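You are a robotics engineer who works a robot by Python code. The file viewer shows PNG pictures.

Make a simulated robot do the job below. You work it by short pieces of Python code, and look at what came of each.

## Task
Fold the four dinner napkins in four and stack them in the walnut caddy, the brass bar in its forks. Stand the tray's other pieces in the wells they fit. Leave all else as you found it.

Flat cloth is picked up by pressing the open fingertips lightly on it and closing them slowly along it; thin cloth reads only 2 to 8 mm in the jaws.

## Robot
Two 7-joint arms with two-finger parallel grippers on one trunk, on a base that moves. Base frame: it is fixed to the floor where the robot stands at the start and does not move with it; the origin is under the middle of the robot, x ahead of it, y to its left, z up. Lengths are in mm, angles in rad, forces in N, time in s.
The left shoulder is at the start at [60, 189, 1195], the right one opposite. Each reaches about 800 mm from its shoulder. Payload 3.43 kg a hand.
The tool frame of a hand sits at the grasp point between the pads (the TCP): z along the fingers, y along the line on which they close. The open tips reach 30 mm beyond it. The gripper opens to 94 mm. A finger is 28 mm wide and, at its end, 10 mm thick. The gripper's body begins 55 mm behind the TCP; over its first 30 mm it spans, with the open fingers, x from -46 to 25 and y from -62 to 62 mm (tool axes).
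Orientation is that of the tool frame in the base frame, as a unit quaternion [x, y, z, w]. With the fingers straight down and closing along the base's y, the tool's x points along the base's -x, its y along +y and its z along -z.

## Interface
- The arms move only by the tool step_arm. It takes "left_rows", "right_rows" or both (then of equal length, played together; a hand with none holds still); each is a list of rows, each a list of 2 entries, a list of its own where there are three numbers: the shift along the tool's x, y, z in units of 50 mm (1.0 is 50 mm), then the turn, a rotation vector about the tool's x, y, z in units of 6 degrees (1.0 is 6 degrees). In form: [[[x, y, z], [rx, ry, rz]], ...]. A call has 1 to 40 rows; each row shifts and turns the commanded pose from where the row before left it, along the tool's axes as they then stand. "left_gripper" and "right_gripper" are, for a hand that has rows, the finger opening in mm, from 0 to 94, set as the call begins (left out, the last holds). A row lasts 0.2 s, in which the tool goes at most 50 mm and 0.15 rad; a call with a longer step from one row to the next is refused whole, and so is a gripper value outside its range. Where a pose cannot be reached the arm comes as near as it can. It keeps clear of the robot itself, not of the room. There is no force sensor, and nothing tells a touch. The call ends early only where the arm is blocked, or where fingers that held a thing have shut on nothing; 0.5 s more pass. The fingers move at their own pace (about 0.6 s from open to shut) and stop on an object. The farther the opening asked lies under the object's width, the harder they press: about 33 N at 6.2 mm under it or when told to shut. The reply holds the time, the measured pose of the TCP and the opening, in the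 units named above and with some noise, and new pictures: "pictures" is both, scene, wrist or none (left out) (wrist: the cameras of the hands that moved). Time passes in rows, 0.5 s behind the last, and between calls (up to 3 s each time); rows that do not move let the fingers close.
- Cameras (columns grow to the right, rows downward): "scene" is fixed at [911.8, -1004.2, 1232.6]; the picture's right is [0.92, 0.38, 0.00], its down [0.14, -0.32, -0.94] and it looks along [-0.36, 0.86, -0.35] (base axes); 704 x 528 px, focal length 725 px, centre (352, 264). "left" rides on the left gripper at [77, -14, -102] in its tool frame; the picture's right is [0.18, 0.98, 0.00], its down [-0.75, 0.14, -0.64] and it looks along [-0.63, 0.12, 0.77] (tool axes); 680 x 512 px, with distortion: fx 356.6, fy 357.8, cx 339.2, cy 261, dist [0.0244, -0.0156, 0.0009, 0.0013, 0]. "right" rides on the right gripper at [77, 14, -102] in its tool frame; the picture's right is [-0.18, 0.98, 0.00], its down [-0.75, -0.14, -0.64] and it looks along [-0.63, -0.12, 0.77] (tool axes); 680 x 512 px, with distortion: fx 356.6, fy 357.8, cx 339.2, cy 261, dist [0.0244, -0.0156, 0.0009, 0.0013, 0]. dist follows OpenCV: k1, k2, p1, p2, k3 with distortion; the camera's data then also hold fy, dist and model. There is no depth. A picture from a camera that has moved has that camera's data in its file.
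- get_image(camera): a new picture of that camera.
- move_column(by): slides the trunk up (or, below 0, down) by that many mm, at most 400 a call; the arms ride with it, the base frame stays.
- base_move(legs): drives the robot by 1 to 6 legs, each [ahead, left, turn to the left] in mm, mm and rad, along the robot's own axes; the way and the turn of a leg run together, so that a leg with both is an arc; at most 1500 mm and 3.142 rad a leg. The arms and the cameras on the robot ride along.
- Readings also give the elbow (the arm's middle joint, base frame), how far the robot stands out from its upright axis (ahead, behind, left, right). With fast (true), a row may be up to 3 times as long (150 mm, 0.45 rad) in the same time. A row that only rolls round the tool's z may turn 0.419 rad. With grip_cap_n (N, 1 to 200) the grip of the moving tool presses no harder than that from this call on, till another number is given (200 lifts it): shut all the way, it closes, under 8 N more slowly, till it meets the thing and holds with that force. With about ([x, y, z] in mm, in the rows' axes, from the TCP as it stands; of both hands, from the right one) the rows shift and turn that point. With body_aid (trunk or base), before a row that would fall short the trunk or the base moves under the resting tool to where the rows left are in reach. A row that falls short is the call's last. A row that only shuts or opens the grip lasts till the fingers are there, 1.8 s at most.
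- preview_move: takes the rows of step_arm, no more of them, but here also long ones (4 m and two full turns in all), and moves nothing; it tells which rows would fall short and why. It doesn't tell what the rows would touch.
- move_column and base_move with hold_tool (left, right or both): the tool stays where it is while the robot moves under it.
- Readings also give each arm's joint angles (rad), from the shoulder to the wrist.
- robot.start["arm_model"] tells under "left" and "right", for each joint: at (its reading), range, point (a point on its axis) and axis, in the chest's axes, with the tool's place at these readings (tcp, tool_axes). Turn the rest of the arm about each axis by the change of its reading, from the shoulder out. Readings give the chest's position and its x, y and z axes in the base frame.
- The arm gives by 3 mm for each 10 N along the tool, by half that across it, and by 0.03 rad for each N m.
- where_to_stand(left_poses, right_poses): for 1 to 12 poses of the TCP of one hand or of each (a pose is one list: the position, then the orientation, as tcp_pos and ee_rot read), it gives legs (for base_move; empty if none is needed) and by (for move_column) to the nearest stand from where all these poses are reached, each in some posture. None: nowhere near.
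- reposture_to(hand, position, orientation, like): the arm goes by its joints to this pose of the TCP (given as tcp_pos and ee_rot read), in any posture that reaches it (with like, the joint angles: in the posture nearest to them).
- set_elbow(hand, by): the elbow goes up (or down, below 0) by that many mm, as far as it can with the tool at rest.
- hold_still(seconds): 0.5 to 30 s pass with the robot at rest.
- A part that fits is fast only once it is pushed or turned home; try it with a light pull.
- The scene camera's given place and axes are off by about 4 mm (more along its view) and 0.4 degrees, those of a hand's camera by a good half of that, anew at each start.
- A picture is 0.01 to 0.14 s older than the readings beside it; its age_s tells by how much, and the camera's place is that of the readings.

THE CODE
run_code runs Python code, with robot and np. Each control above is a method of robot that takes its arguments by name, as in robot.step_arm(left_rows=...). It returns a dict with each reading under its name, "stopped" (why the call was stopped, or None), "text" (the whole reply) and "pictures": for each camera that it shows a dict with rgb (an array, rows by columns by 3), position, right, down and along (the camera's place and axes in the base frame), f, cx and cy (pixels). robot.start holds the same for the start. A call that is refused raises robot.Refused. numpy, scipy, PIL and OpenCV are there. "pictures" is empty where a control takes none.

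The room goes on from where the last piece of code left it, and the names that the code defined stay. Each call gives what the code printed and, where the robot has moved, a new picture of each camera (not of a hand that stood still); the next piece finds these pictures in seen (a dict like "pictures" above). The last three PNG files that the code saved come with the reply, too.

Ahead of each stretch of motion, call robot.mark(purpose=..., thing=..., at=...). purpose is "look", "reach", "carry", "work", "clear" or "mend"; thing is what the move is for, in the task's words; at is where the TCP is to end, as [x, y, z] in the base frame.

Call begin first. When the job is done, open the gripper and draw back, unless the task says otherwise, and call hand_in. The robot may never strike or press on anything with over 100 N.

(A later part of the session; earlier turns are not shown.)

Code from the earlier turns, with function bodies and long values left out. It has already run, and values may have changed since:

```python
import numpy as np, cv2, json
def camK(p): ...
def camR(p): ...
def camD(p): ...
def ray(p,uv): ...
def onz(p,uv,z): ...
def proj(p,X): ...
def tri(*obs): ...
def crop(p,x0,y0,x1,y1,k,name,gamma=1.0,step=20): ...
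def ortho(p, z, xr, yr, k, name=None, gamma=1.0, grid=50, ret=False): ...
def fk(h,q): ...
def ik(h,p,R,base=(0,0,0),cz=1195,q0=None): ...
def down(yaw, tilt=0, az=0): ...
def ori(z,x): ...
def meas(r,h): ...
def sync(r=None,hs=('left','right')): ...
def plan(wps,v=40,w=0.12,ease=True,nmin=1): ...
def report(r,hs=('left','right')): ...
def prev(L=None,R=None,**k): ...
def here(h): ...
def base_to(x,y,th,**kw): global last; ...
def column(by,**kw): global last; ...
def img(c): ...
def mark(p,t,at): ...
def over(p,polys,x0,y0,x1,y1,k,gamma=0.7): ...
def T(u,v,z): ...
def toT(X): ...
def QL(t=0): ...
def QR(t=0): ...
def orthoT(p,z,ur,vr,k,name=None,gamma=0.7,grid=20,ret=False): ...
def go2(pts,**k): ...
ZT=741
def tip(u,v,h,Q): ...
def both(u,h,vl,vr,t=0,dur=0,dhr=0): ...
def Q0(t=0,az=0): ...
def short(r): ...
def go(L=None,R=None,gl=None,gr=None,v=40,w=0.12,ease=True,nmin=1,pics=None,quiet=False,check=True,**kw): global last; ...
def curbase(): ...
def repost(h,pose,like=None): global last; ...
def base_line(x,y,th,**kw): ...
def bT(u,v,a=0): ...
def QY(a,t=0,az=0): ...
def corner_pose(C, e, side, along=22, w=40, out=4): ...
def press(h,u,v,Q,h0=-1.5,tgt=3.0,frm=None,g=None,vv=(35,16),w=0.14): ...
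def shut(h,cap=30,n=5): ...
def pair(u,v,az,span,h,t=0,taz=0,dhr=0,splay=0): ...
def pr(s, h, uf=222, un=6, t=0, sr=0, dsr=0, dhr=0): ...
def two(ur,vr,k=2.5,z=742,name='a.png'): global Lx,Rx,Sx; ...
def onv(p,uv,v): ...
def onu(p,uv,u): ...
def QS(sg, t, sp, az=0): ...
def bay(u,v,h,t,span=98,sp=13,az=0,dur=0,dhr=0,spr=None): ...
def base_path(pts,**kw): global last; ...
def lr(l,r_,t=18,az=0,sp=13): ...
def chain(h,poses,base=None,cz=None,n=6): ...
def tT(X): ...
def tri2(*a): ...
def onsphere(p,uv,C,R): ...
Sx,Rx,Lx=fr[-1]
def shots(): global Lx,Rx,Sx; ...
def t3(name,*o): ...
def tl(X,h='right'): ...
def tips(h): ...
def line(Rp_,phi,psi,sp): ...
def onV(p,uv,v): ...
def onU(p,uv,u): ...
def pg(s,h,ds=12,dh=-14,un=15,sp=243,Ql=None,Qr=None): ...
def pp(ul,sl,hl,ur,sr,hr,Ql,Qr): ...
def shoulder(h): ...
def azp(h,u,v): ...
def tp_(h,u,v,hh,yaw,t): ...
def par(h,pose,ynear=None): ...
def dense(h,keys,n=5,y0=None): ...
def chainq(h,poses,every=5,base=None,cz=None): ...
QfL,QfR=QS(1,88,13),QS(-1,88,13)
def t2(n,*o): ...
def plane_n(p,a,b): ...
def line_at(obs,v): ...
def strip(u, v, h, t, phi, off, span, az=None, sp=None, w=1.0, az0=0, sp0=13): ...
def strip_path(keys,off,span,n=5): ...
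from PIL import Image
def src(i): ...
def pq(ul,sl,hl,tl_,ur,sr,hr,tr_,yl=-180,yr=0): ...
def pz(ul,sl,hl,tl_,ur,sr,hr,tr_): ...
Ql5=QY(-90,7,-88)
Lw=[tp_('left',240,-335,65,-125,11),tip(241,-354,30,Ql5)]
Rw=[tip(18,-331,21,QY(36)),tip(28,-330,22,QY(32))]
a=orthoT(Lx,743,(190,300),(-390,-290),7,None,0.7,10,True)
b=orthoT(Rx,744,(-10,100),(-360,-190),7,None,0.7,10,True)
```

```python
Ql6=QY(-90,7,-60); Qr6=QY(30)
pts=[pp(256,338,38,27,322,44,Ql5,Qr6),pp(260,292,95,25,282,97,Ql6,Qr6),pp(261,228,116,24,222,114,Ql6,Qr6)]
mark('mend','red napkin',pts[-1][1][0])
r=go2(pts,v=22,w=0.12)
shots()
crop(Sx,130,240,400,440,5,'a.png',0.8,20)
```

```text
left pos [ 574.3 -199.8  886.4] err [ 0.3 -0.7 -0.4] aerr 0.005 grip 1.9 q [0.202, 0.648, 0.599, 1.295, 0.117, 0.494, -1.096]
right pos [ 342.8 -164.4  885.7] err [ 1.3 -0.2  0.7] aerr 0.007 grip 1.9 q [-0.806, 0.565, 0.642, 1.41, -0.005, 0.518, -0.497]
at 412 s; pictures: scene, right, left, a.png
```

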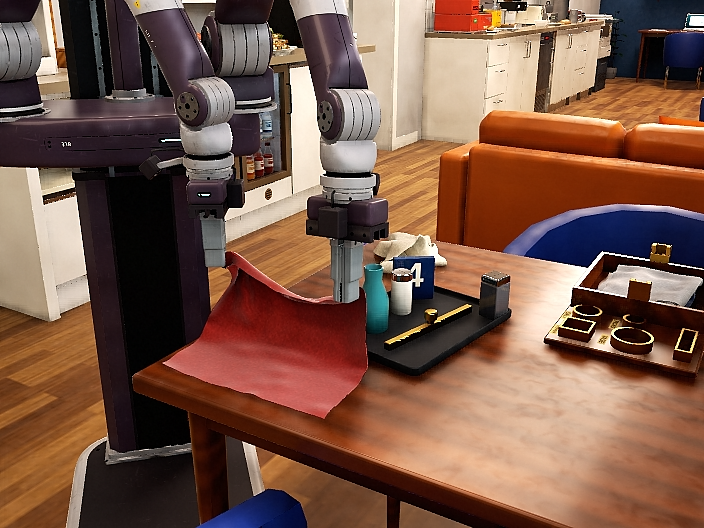

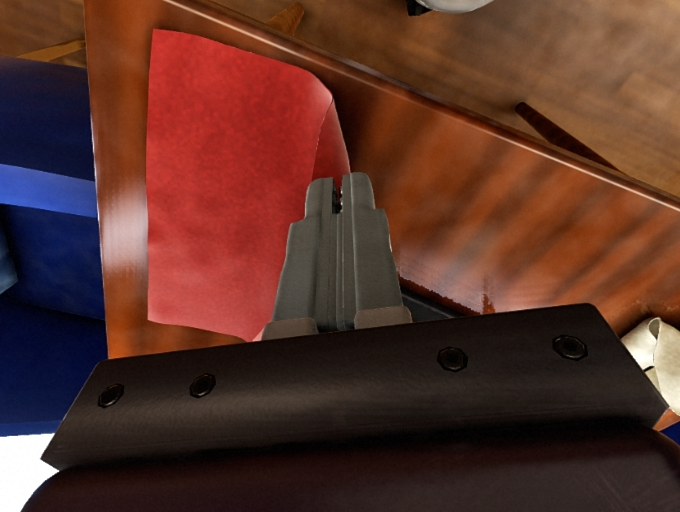

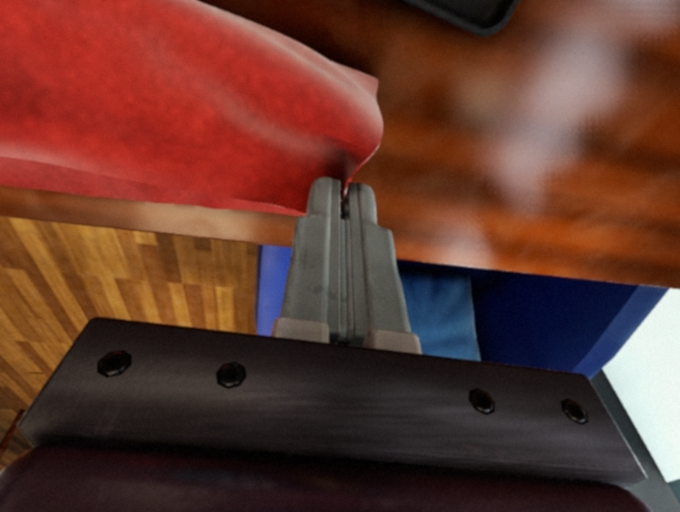

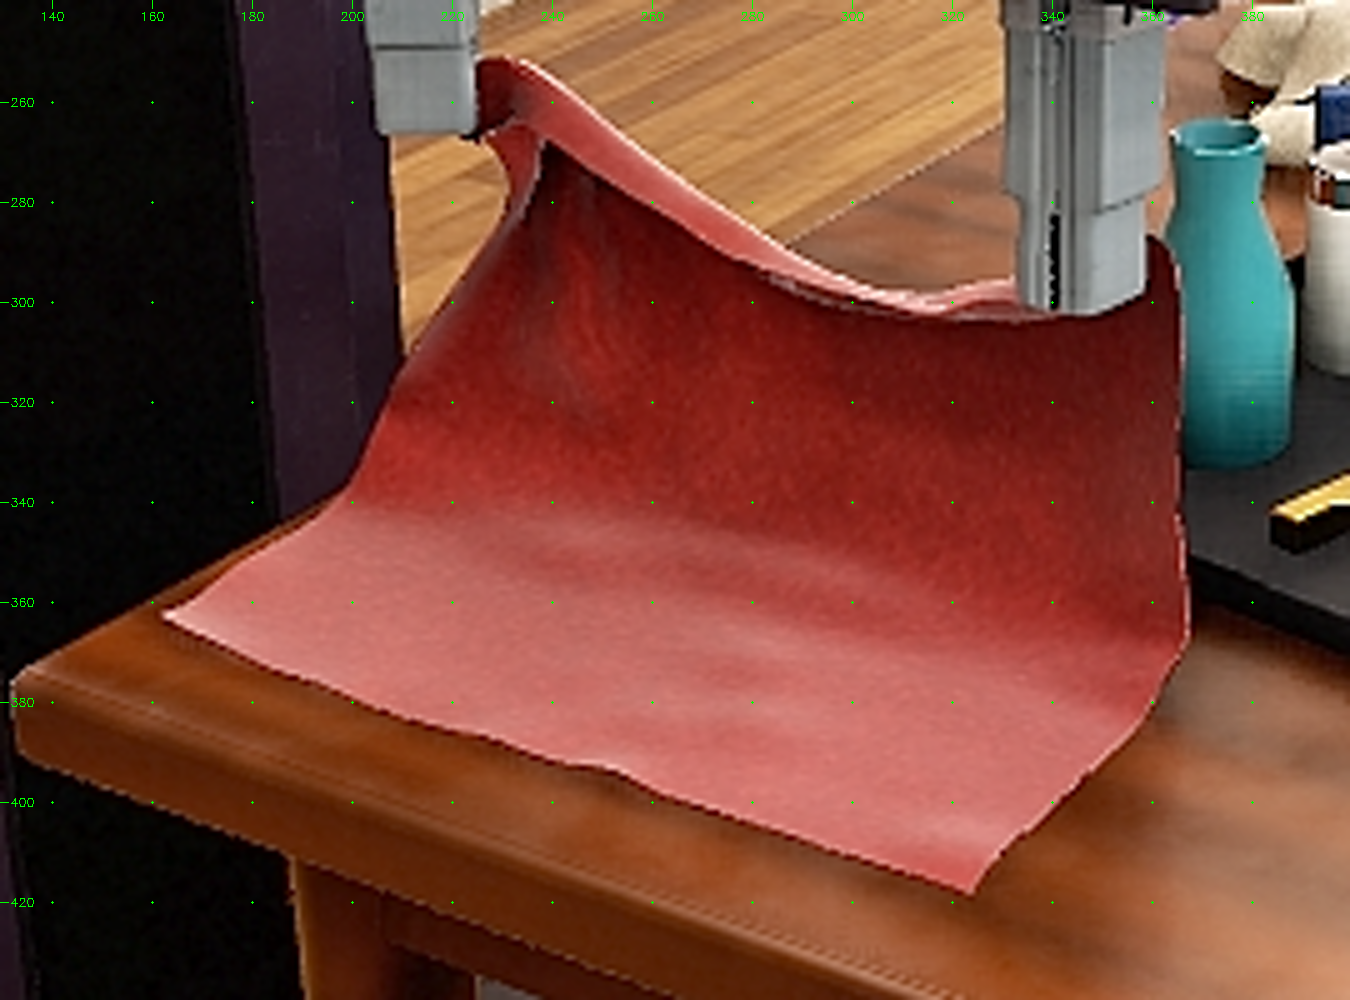

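```python
print('near',tT(onz(Rx,(154,28),742)),tT(onz(Sx,(162,362),742)))
print('far',tT(onz(Rx,(148,320),742)),tT(onz(Sx,(324,417.5),742)))
print('hem R',[tT(onz(Rx,uv,742)) for uv in[(149,80),(147,150),(148,250)]])
print('hem L',[tT(onz(Lx,uv,742)) for uv in[(10,187),(150,200),(300,214)]])
print('side R',[tT(onz(Rx,uv,742)) for uv in[(200,37),(260,54),(305,70)]])
t2('bend',(Rx,(333,97)),(Sx,(209,314)))
t2('top',(Rx,(308,185)),(Sx,(237,267)))
crop(Rx,240,40,440,240,5,'a.png',0.7,10)
```

```text
near [  17.1 -341.     1. ] [  10.3 -327.3    1. ]
far [ 287.4 -340.5    1. ] [ 284.4 -331.5    1. ]
hem R [array([  47. , -343.3,    1. ]), array([  95.4, -344. ,    1. ]), array([ 190.2, -342. ,    1. ])]
hem L [array([  31.4, -337.6,    1. ]), array([ 131.4, -334.1,    1. ]), array([ 250.5, -329.9,    1. ])]
side R [array([  12.6, -315.6,    1. ]), array([   9.2, -280.8,    1. ]), array([   8.3, -252.9,    1. ])]
bend [  10.9 -231.    36. ] [4.4, 4.4]
top [  43.7 -222.4  106.2] [21.2, 21.2]
at 412 s; pictures: a.png
```

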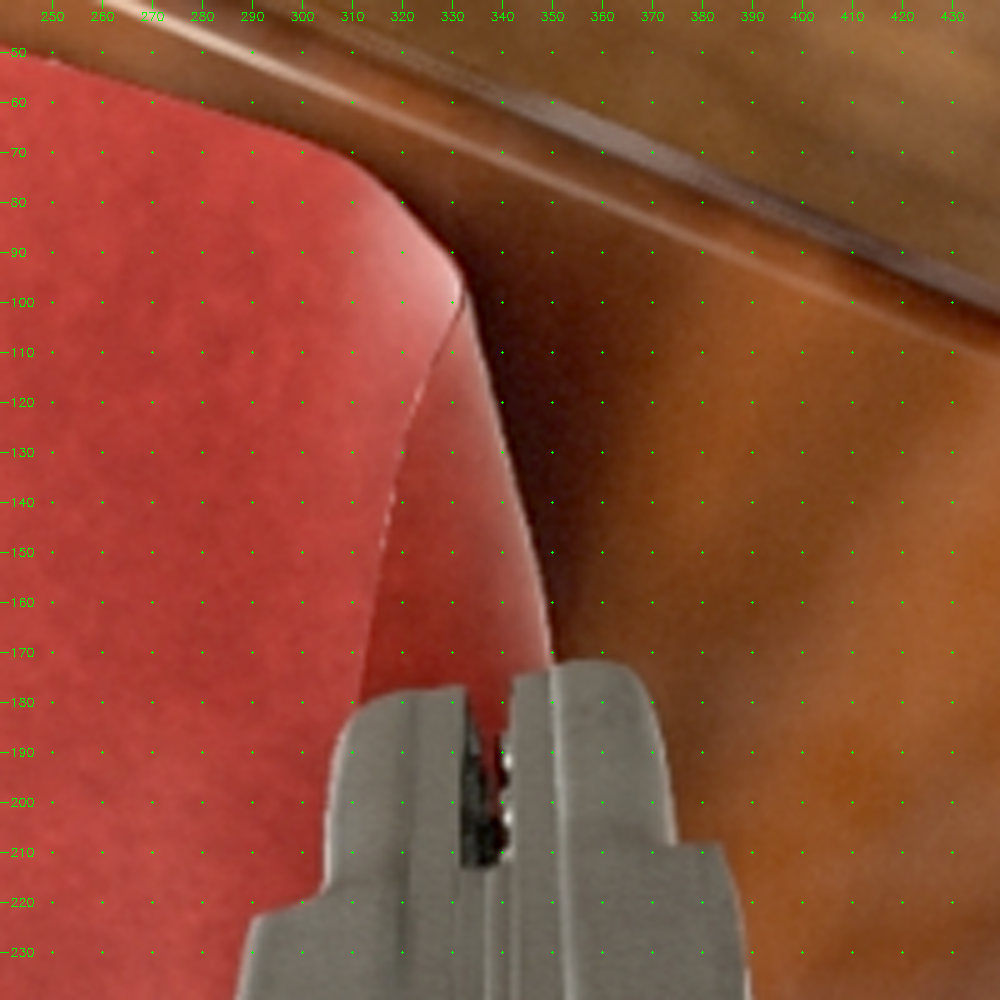

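```python
pts=[pp(255,222,95,19,228,90,Ql6,QY(50)),pp(252,262,90,16,268,86,Ql6,QY(62)),pp(250,298,62,15,305,60,Ql6,QY(66)),pp(249,318,34,15,324,30,Ql6,QY(66)),pp(249,323,22,15,330,13,Ql6,QY(66))]
mark('work','red napkin',pts[-1][1][0])
r=go2(pts,v=[16,20,20,18,14],w=0.12)
shots()
crop(Sx,130,280,400,440,5,'a.png',0.8,20)
a=orthoT(Lx,744,(180,320),(-390,-250),5,None,0.7,10,True);b=orthoT(Rx,744,(-20,120),(-390,-190),5,None,0.7,10,True)
Image.fromarray(np.hstack([a,b])).save('b.png')
```

```text
left pos [ 548.5 -292.4  792.7] err [-0.7 -0.8 -0.1] aerr 0.005 grip 1.9 q [0.024, 1.072, 0.48, 0.956, 0.075, 0.517, -0.883]
right pos [ 319.7 -270.4  784.6] err [ 1.9 -0.4  0.6] aerr 0.003 grip 1.9 q [-0.545, 0.853, 0.67, 1.23, -0.003, 0.386, -1.382]
at 415 s; pictures: scene, right, left, a.png, b.png
```

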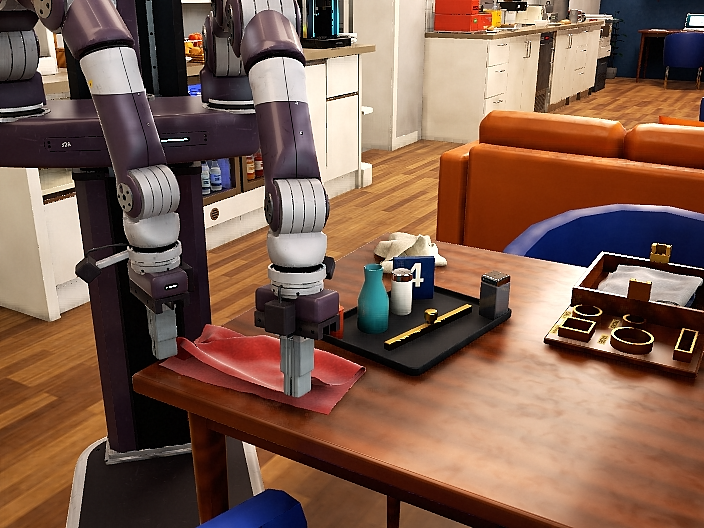

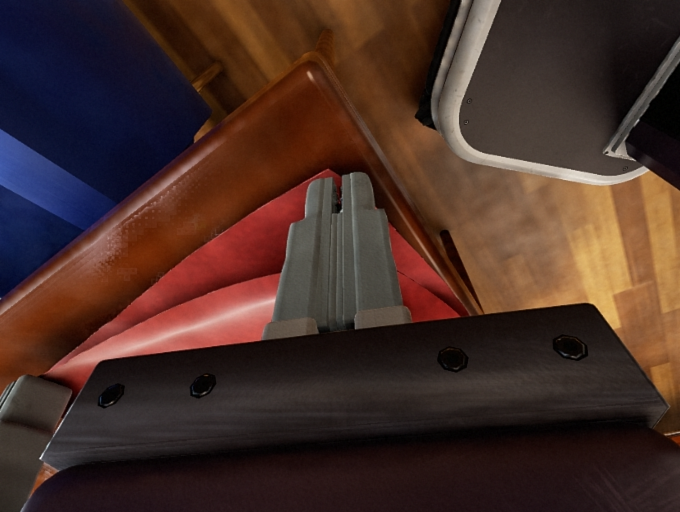

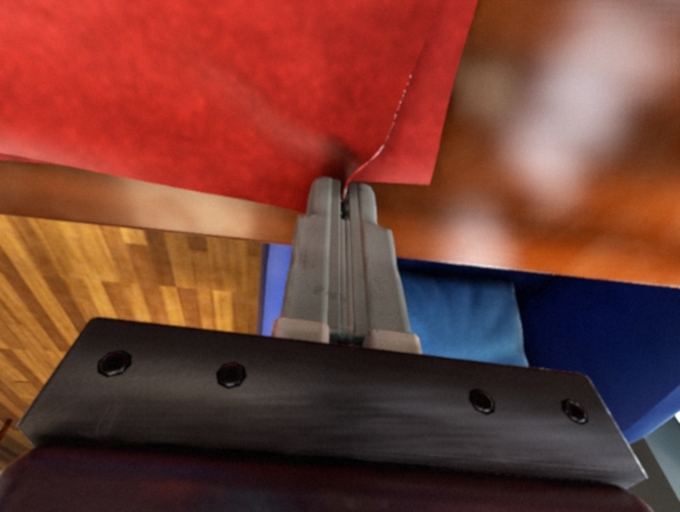

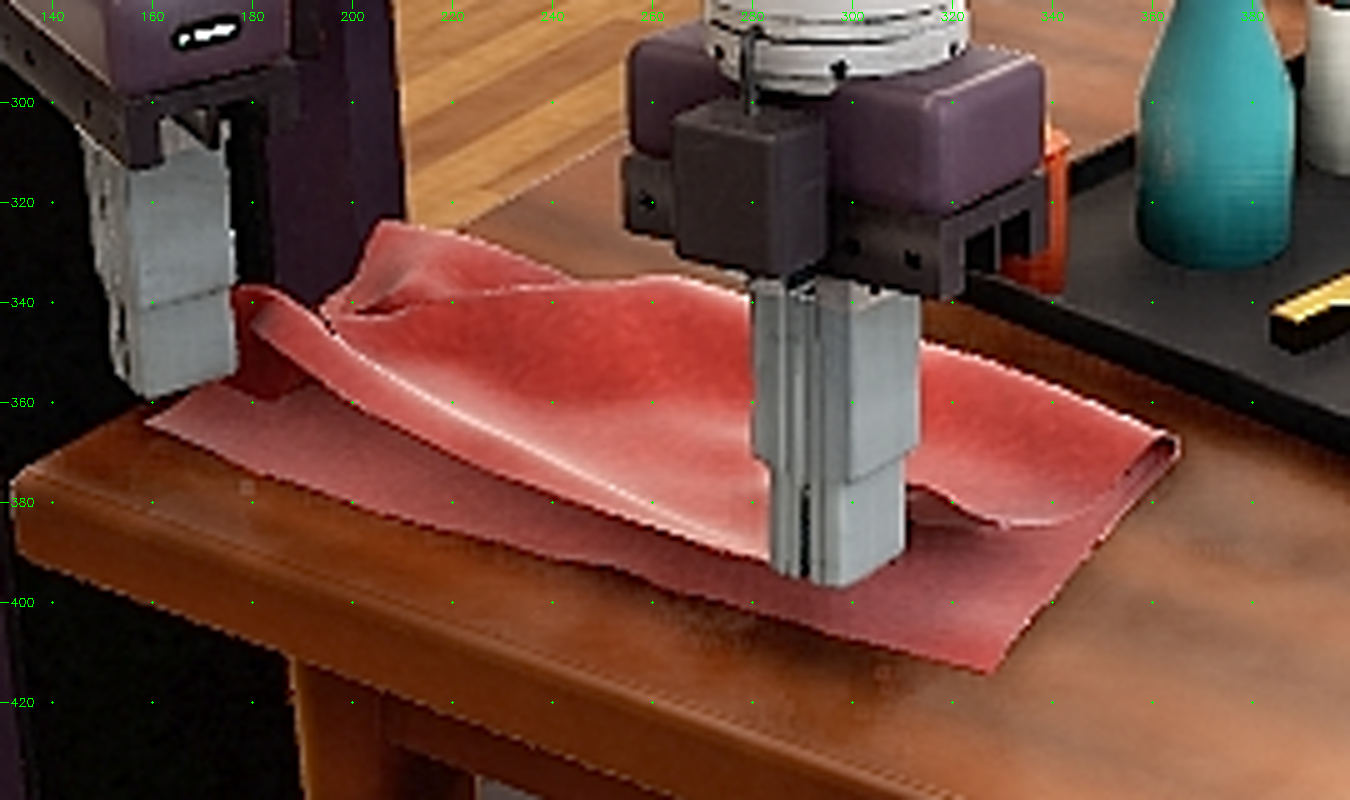

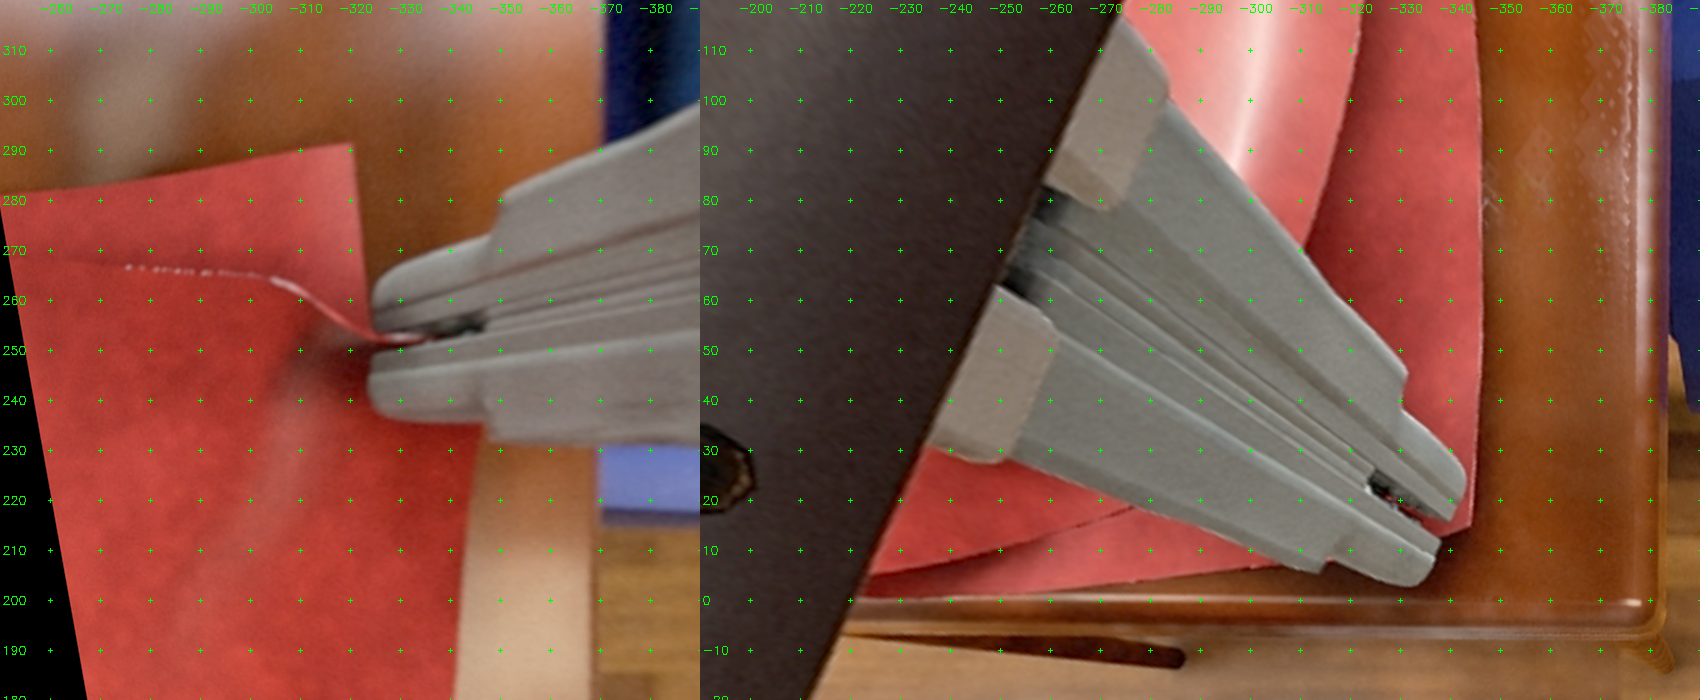

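```python
mark('clear','red napkin',tip(20,-330,60,QY(70))[0])
r=go(R=[tip(15,-331,9,QY(66))],gr=20,nmin=2,v=10,quiet=True,ease=False)
mark('work','red napkin',tip(267,-319,12,Ql6)[0])
r=go2([(tip(257,-321,20,Ql6),tip(14,-331,36,QY(66))),(tip(267,-319,11,QY(-84,7,-60)),tip(25,-318,62,QY(62)))],v=16,w=0.14)
shots()
crop(Sx,130,280,400,440,5,'a.png',0.8,20)
a=orthoT(Lx,744,(180,320),(-390,-250),5,None,0.7,10,True);b=orthoT(Rx,744,(-20,120),(-390,-190),5,None,0.7,10,True)
Image.fromarray(np.hstack([a,b])).save('b.png')
```

```text
left pos [ 567.6 -290.8  781.8] err [ 0.  -0.7  0. ] aerr 0.003 grip 1.9 q [0.054, 1.154, 0.435, 0.885, 0.066, 0.553, -0.796]
right pos [ 330.9 -260.1  834.3] err [ 1.6 -0.7  1.3] aerr 0.008 grip 20.0 q [-0.578, 0.726, 0.648, 1.3, -0.009, 0.463, -1.281]
at 417 s; pictures: scene, right, left, a.png, b.png
```

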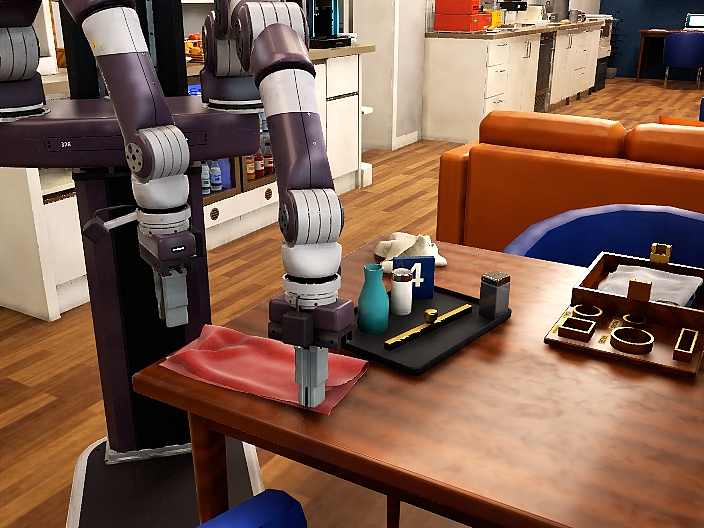

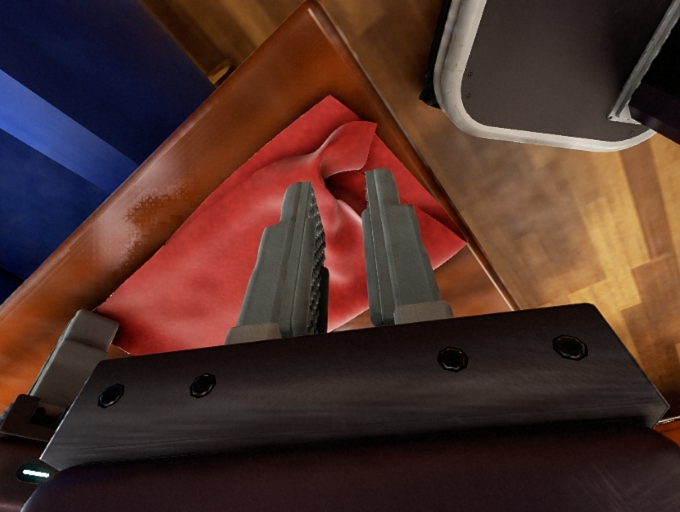

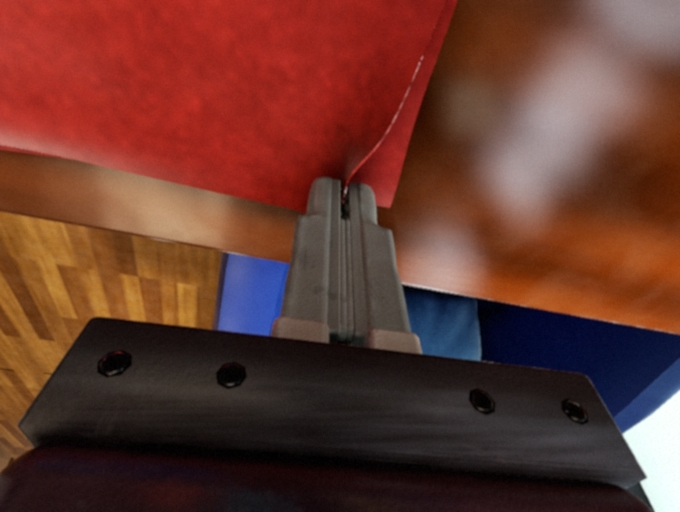

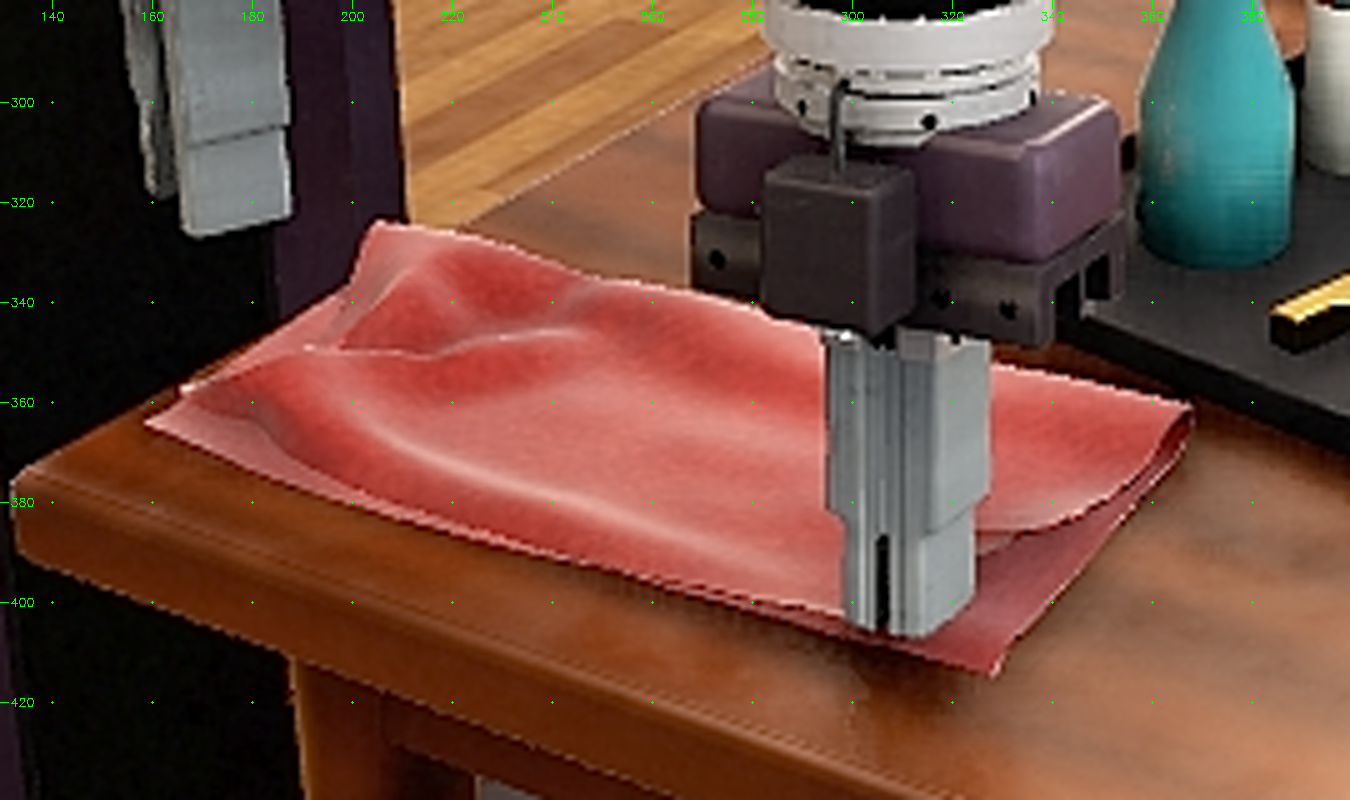

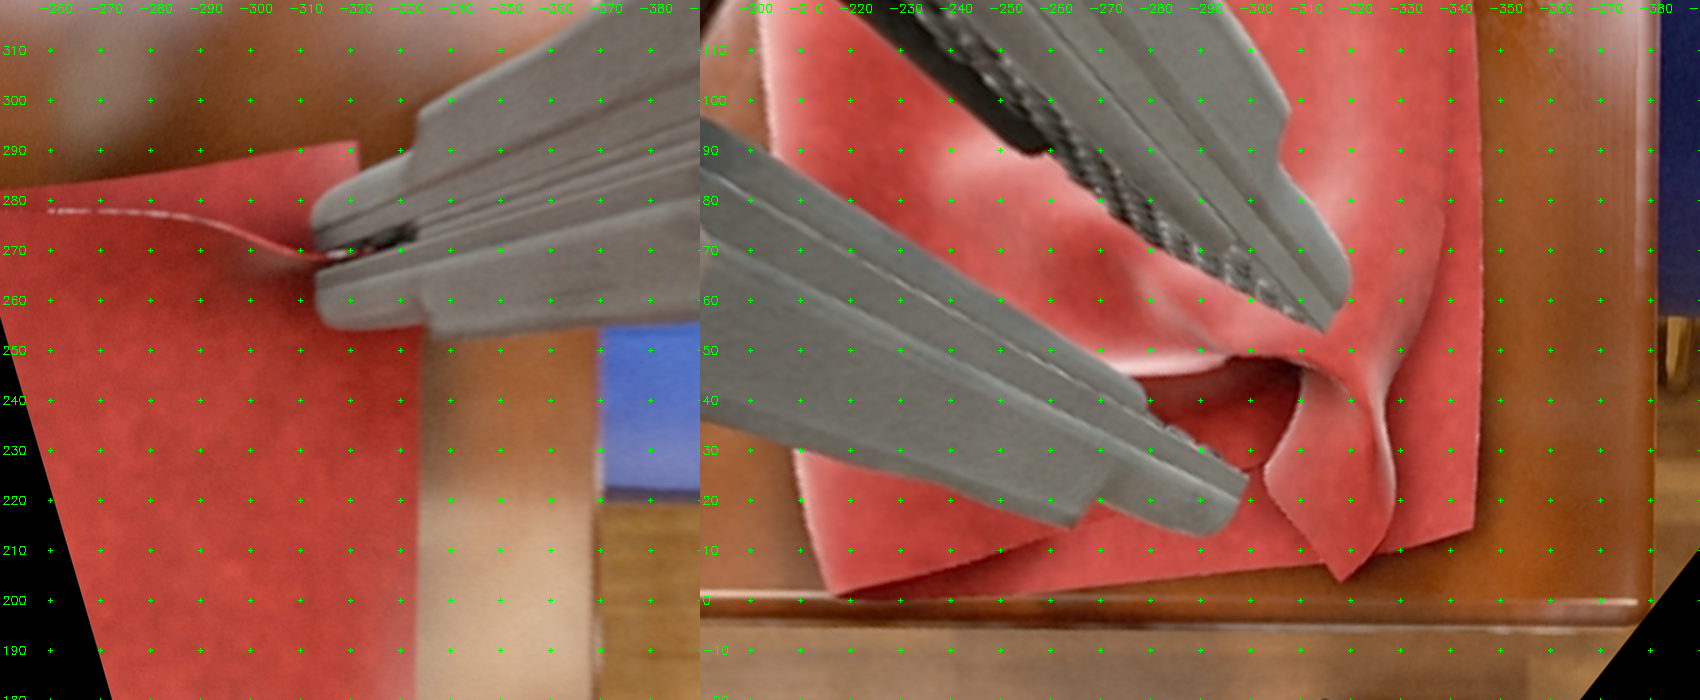

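```python
crop(Rx,270,90,410,230,8,'a.png',0.7,10)
crop(Sx,155,315,255,385,12,'b.png',0.8,10)
t2('tip',(Rx,(377,123)),(Sx,(166,357)))
```

```text
tip [   4.8 -315.8    1.3] [1.7, 1.7]
at 417 s; pictures: a.png, b.png
```

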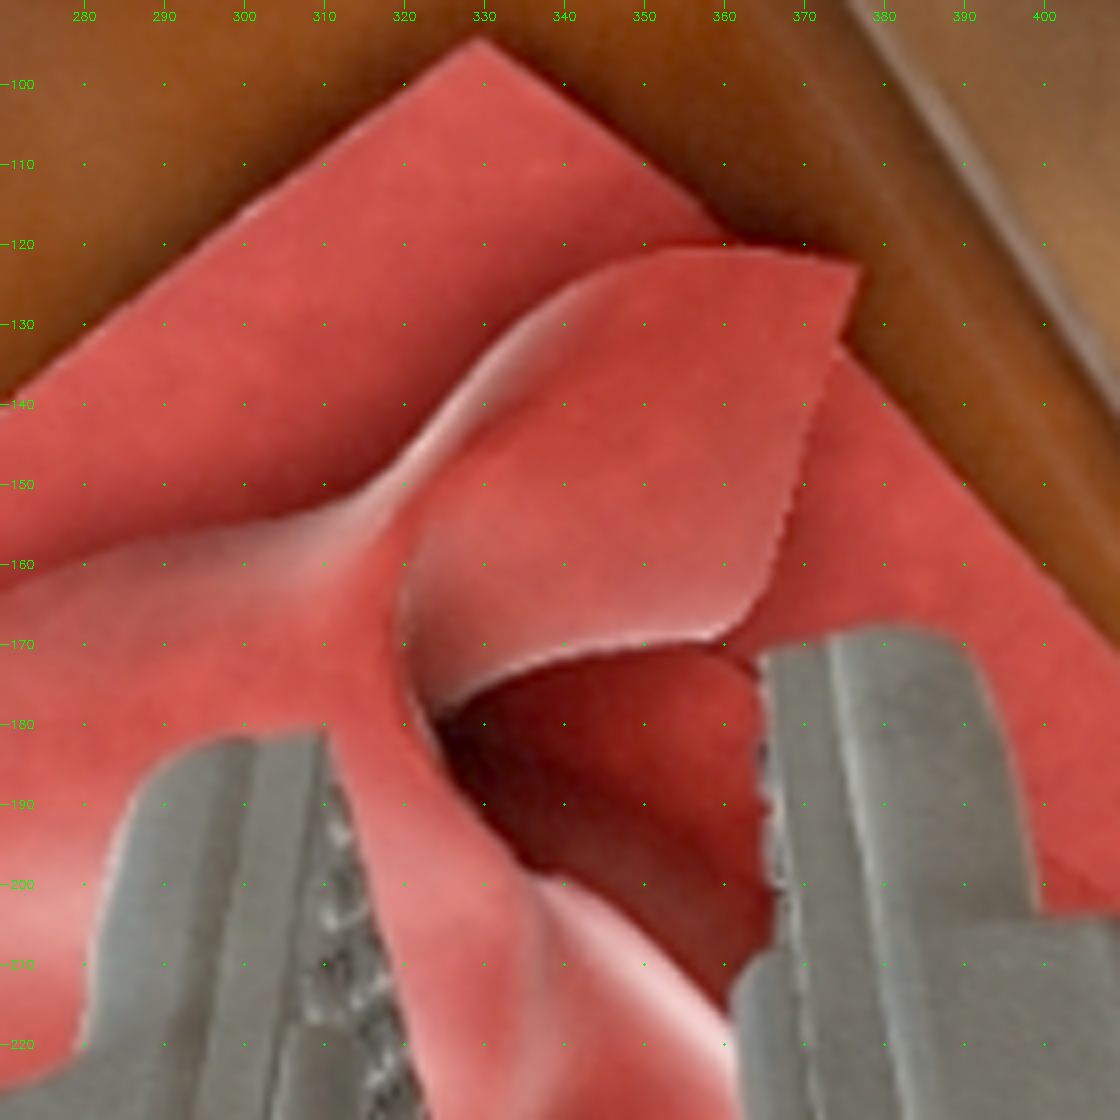

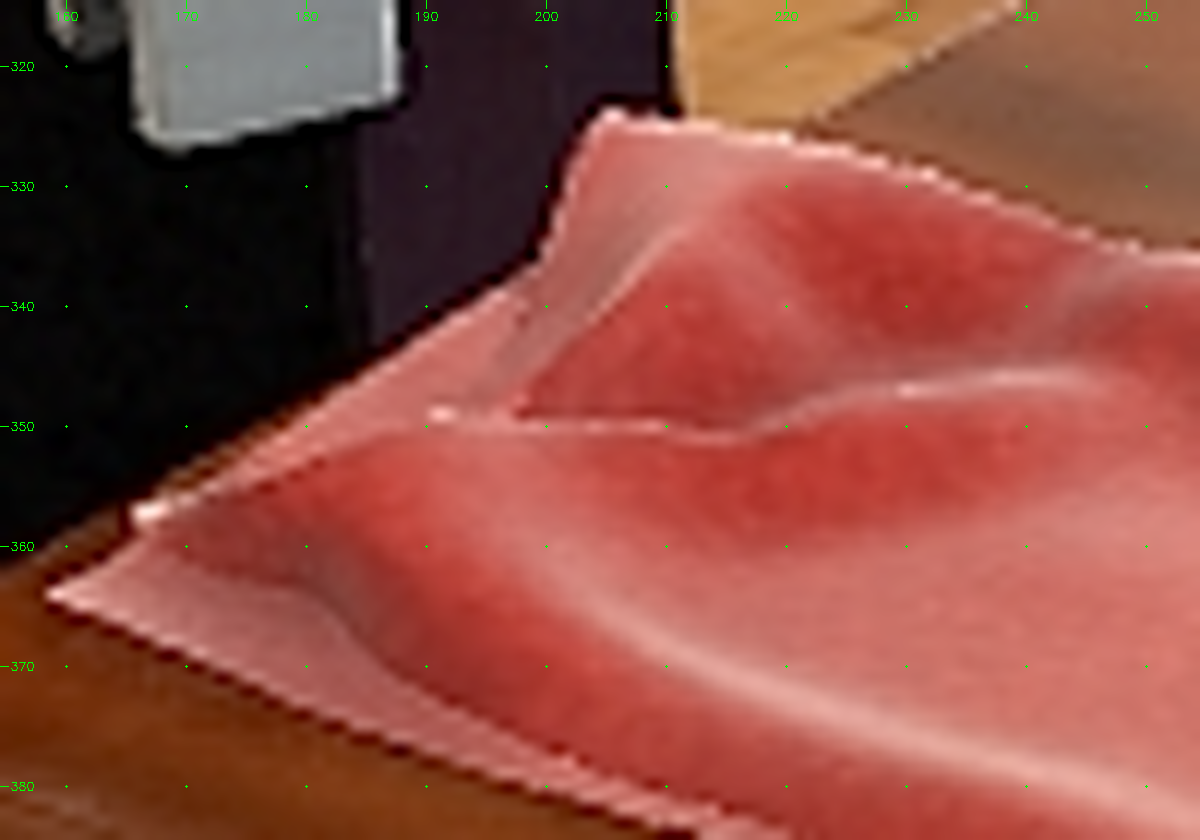

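```python
mark('clear','red napkin',tip(245,-305,85,Ql6)[0])
go(L=here('left'),gl=24,nmin=1,ease=False,check=False,quiet=True)
Lw=[tip(265,-320,45,QY(-86,7,-60)),tp_('left',235,-305,100,-100,14)]
Rw=[tip(70,-300,50,QY(68)),tip(105,-288,20,QY(70))]
mark('work','red napkin',tip(69,-288,-1,QY(66))[0])
r=go(L=Lw,R=Rw,v=25,w=0.14,quiet=True)
r=go(R=[tip(105,-288,-1.0,QY(70))],v=14)
r=go(R=[tip(68,-288,-1.0,QY(66))],v=14,quiet=True)
shots()
crop(Sx,100,280,400,440,4.5,'a.png',0.8,20)
a=orthoT(Sx,744,(-60,300),(-390,-170),3,None,0.8,20,True);c=orthoT(Lx,744,(-60,300),(-390,-170),3,None,0.7,20,True);b=orthoT(Rx,744,(-60,300),(-390,-170),3,None,0.7,20,True)
Image.fromarray(np.hstack([a,b,c])).save('b.png')
```

```text
right pos [ 414.2 -241.   772. ] err [ 1.5 -0.4  2. ] aerr 0.003 grip 20.0 q [-0.668, 1.173, 0.435, 0.883, -0.002, 0.649, -1.335]
at 421 s; pictures: scene, right, left, a.png, b.png
```

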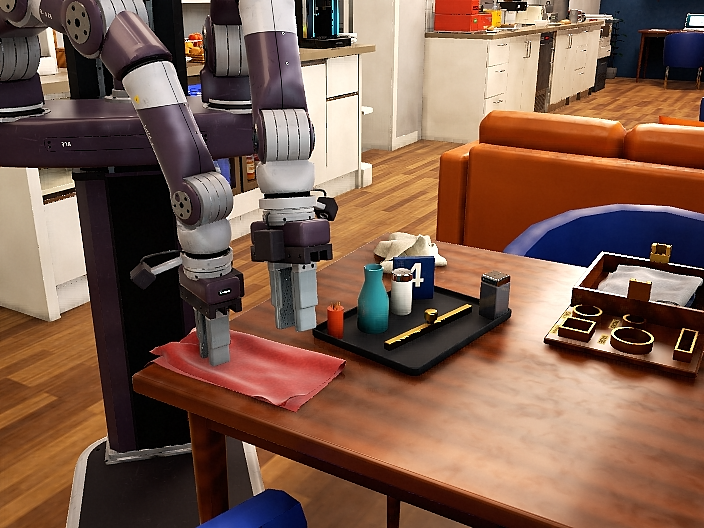

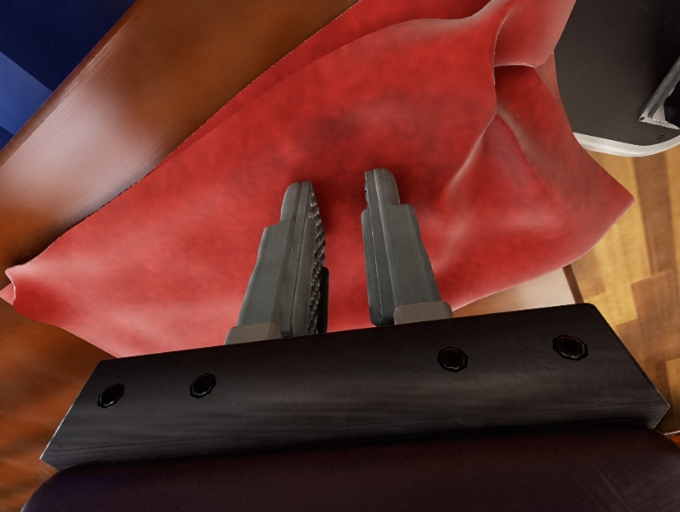

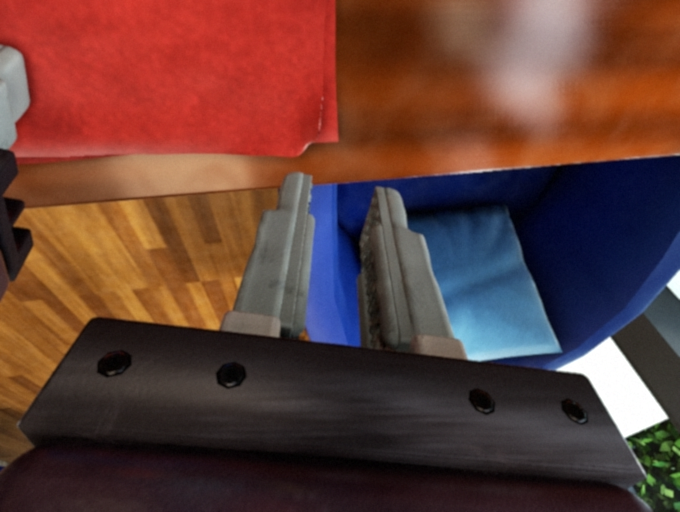

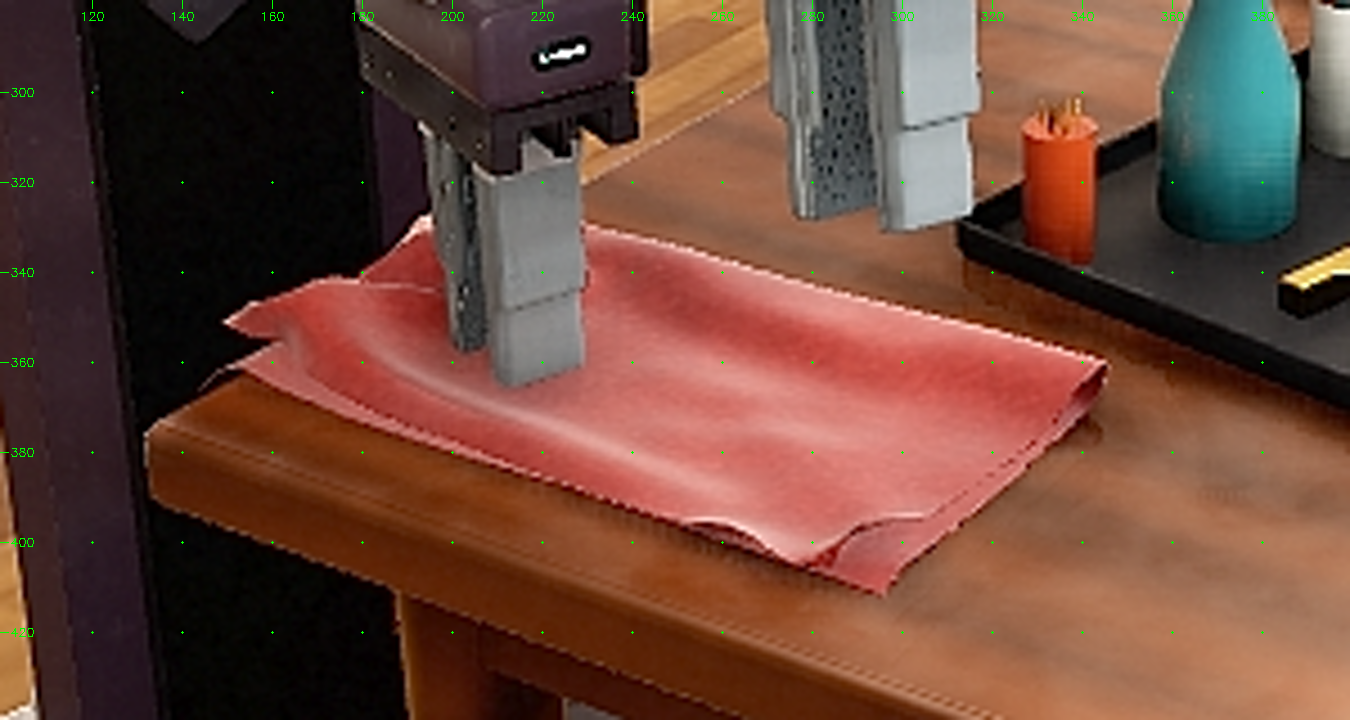

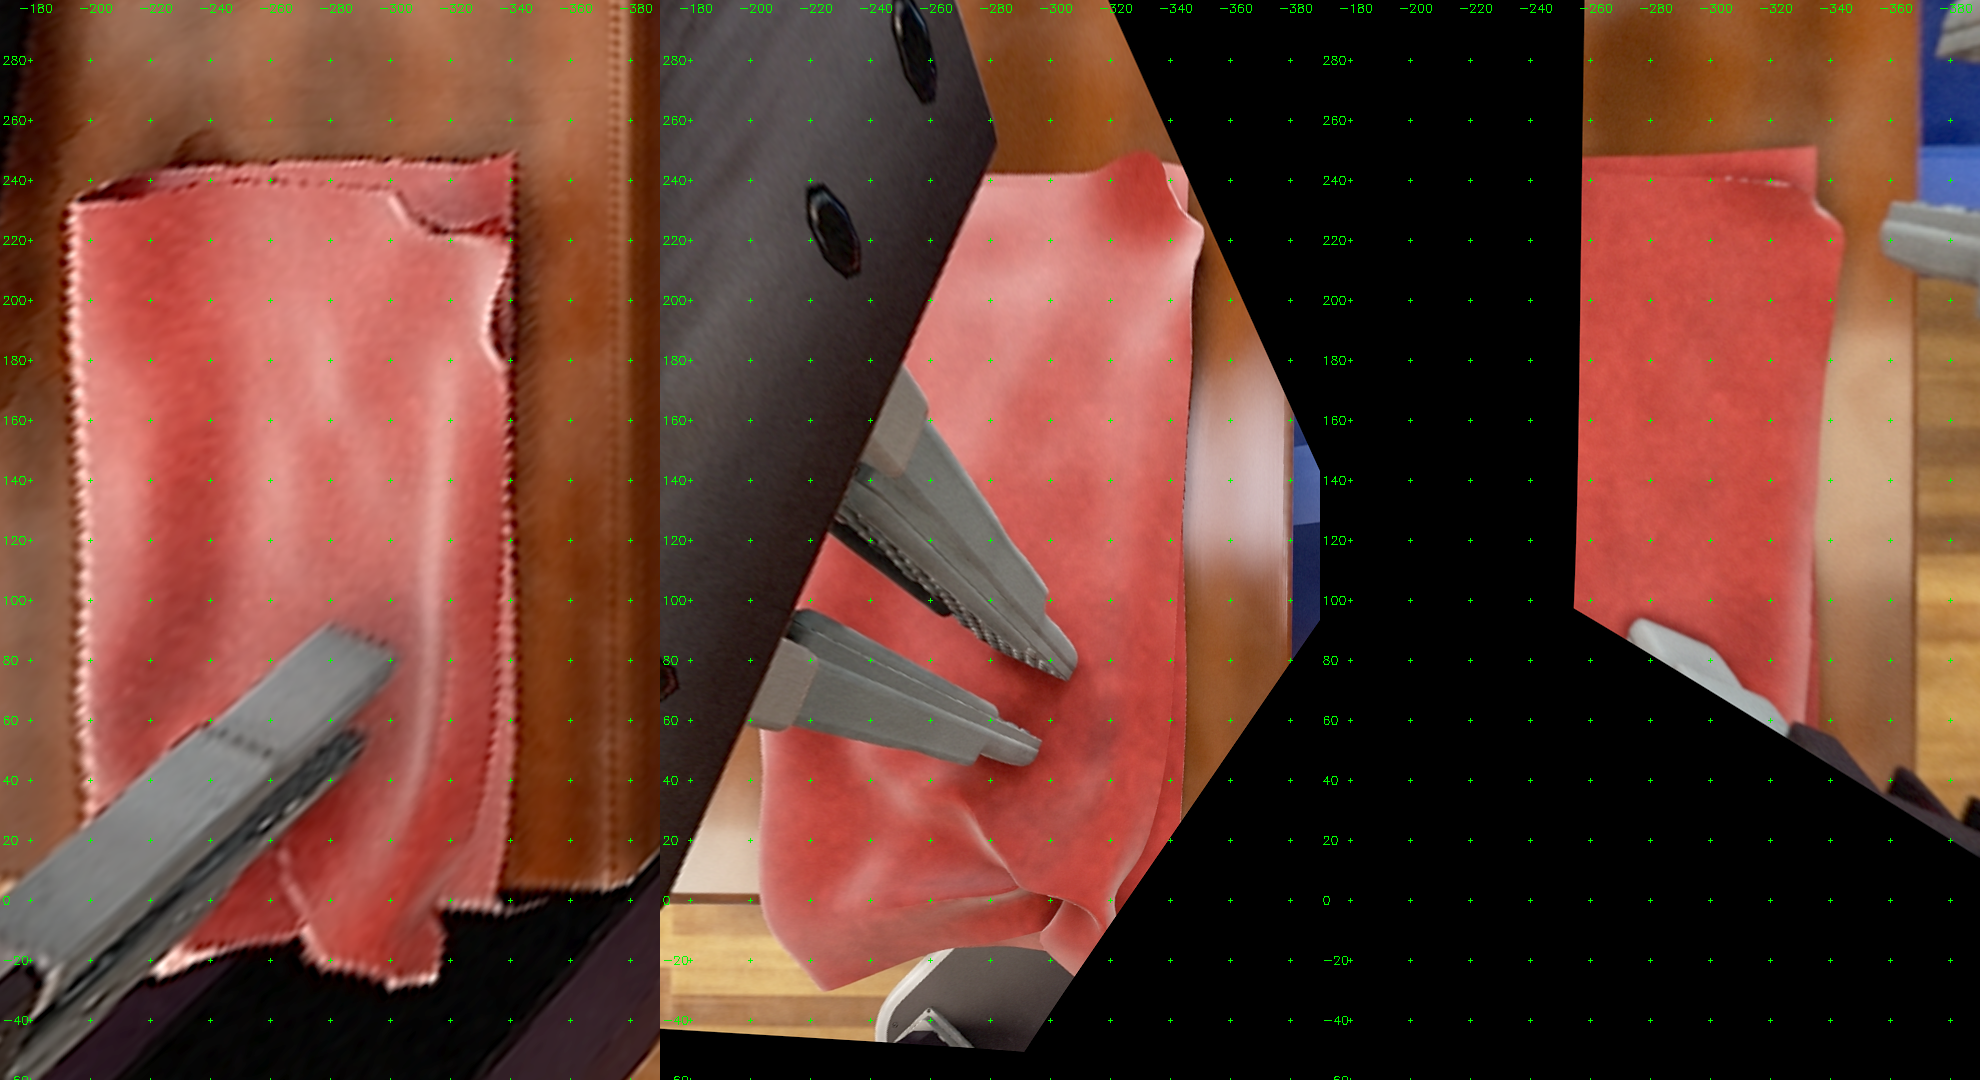

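```python
fl=par('left',tip(85,-345,130,QS(1,88,13,-35)),-130); fr_=par('right',tip(16,-442,130,QS(-1,88,13,-35)),70)
print(np.round(fl),np.round(fr_))
Lw=dense('left',[(210,-310,115,-104,20,0),(170,-322,125,-112,36,0),(125,-335,130,-122,60,2),fl],y0=-100)
Rw=dense('right',[(66,-292,35,66,0,0),(32,-368,92,69,12,0),(16,-425,125,70,50,0),fr_],y0=66)
chainq('left',Lw);chainq('right',Rw)
mark('reach','red napkin',tip(-8,-330,12,QfR)[0])
r=go(L=Lw,R=Rw,gl=40,gr=44,v=40,w=0.14)
base_path([bT(-535,-195,-10)])
print(tips('left'),tips('right'))
shots(); Sa,Ra,La=Sx,Rx,Lx
crop(Rx,500,0,680,300,4,'a.png',0.7,20);crop(Lx,0,60,200,300,5,'b.png',0.7,20); crop(Sx,120,300,240,400,9,'c.png',0.7,10)
```

```text
[  85. -345.  130. -138.   88.   14.] [  16. -442.  130.   68.   88.    6.]
left 4 0.0 [-0.03, 0.56, 0.72, 1.39, -0.0, 0.14, -1.0]
left 9 0.0 [-0.11, 0.38, 0.92, 1.57, -0.0, -0.36, -1.06]
left 14 0.0 [-0.24, 0.39, 1.2, 1.58, 0.06, -1.07, -1.17]
left 19 0.0 [-0.56, 0.78, 1.34, 1.2, 0.5, -1.69, -1.48]
right 4 0.0 [-0.64, 0.93, 0.55, 1.12, 0.0, 0.54, -1.29]
right 9 0.0 [-0.46, 0.58, 0.71, 1.43, 0.0, 0.22, -1.53]
right 14 0.0 [-0.33, 0.36, 1.08, 1.64, -0.0, -0.81, -1.67]
right 19 0.0 [-0.19, 0.8, 1.31, 1.19, -0.21, -1.69, -1.6]
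left pos [ 368.1 -269.4  871.6] err [-0.2  0.2 -0.4] aerr 0.002 grip 39.6 q [-0.555, 0.752, 1.356, 1.216, 0.501, -1.702, -1.475]
right pos [ 279.3 -367.3  873.2] err [ 1.8 -1.2  1.2] aerr 0.005 grip 44.0 q [-0.202, 0.775, 1.295, 1.236, -0.195, -1.698, -1.592]
base [-537.8 -200.3] -9.8 None L [ -89.2 -214.1  872.5] R [ -88.5 -346.6  873.9]
[ -60.  -221.   130.6] [ -59.2 -340.1  132. ]
at 428 s; pictures: scene, right, left, a.png, b.png, c.png
```

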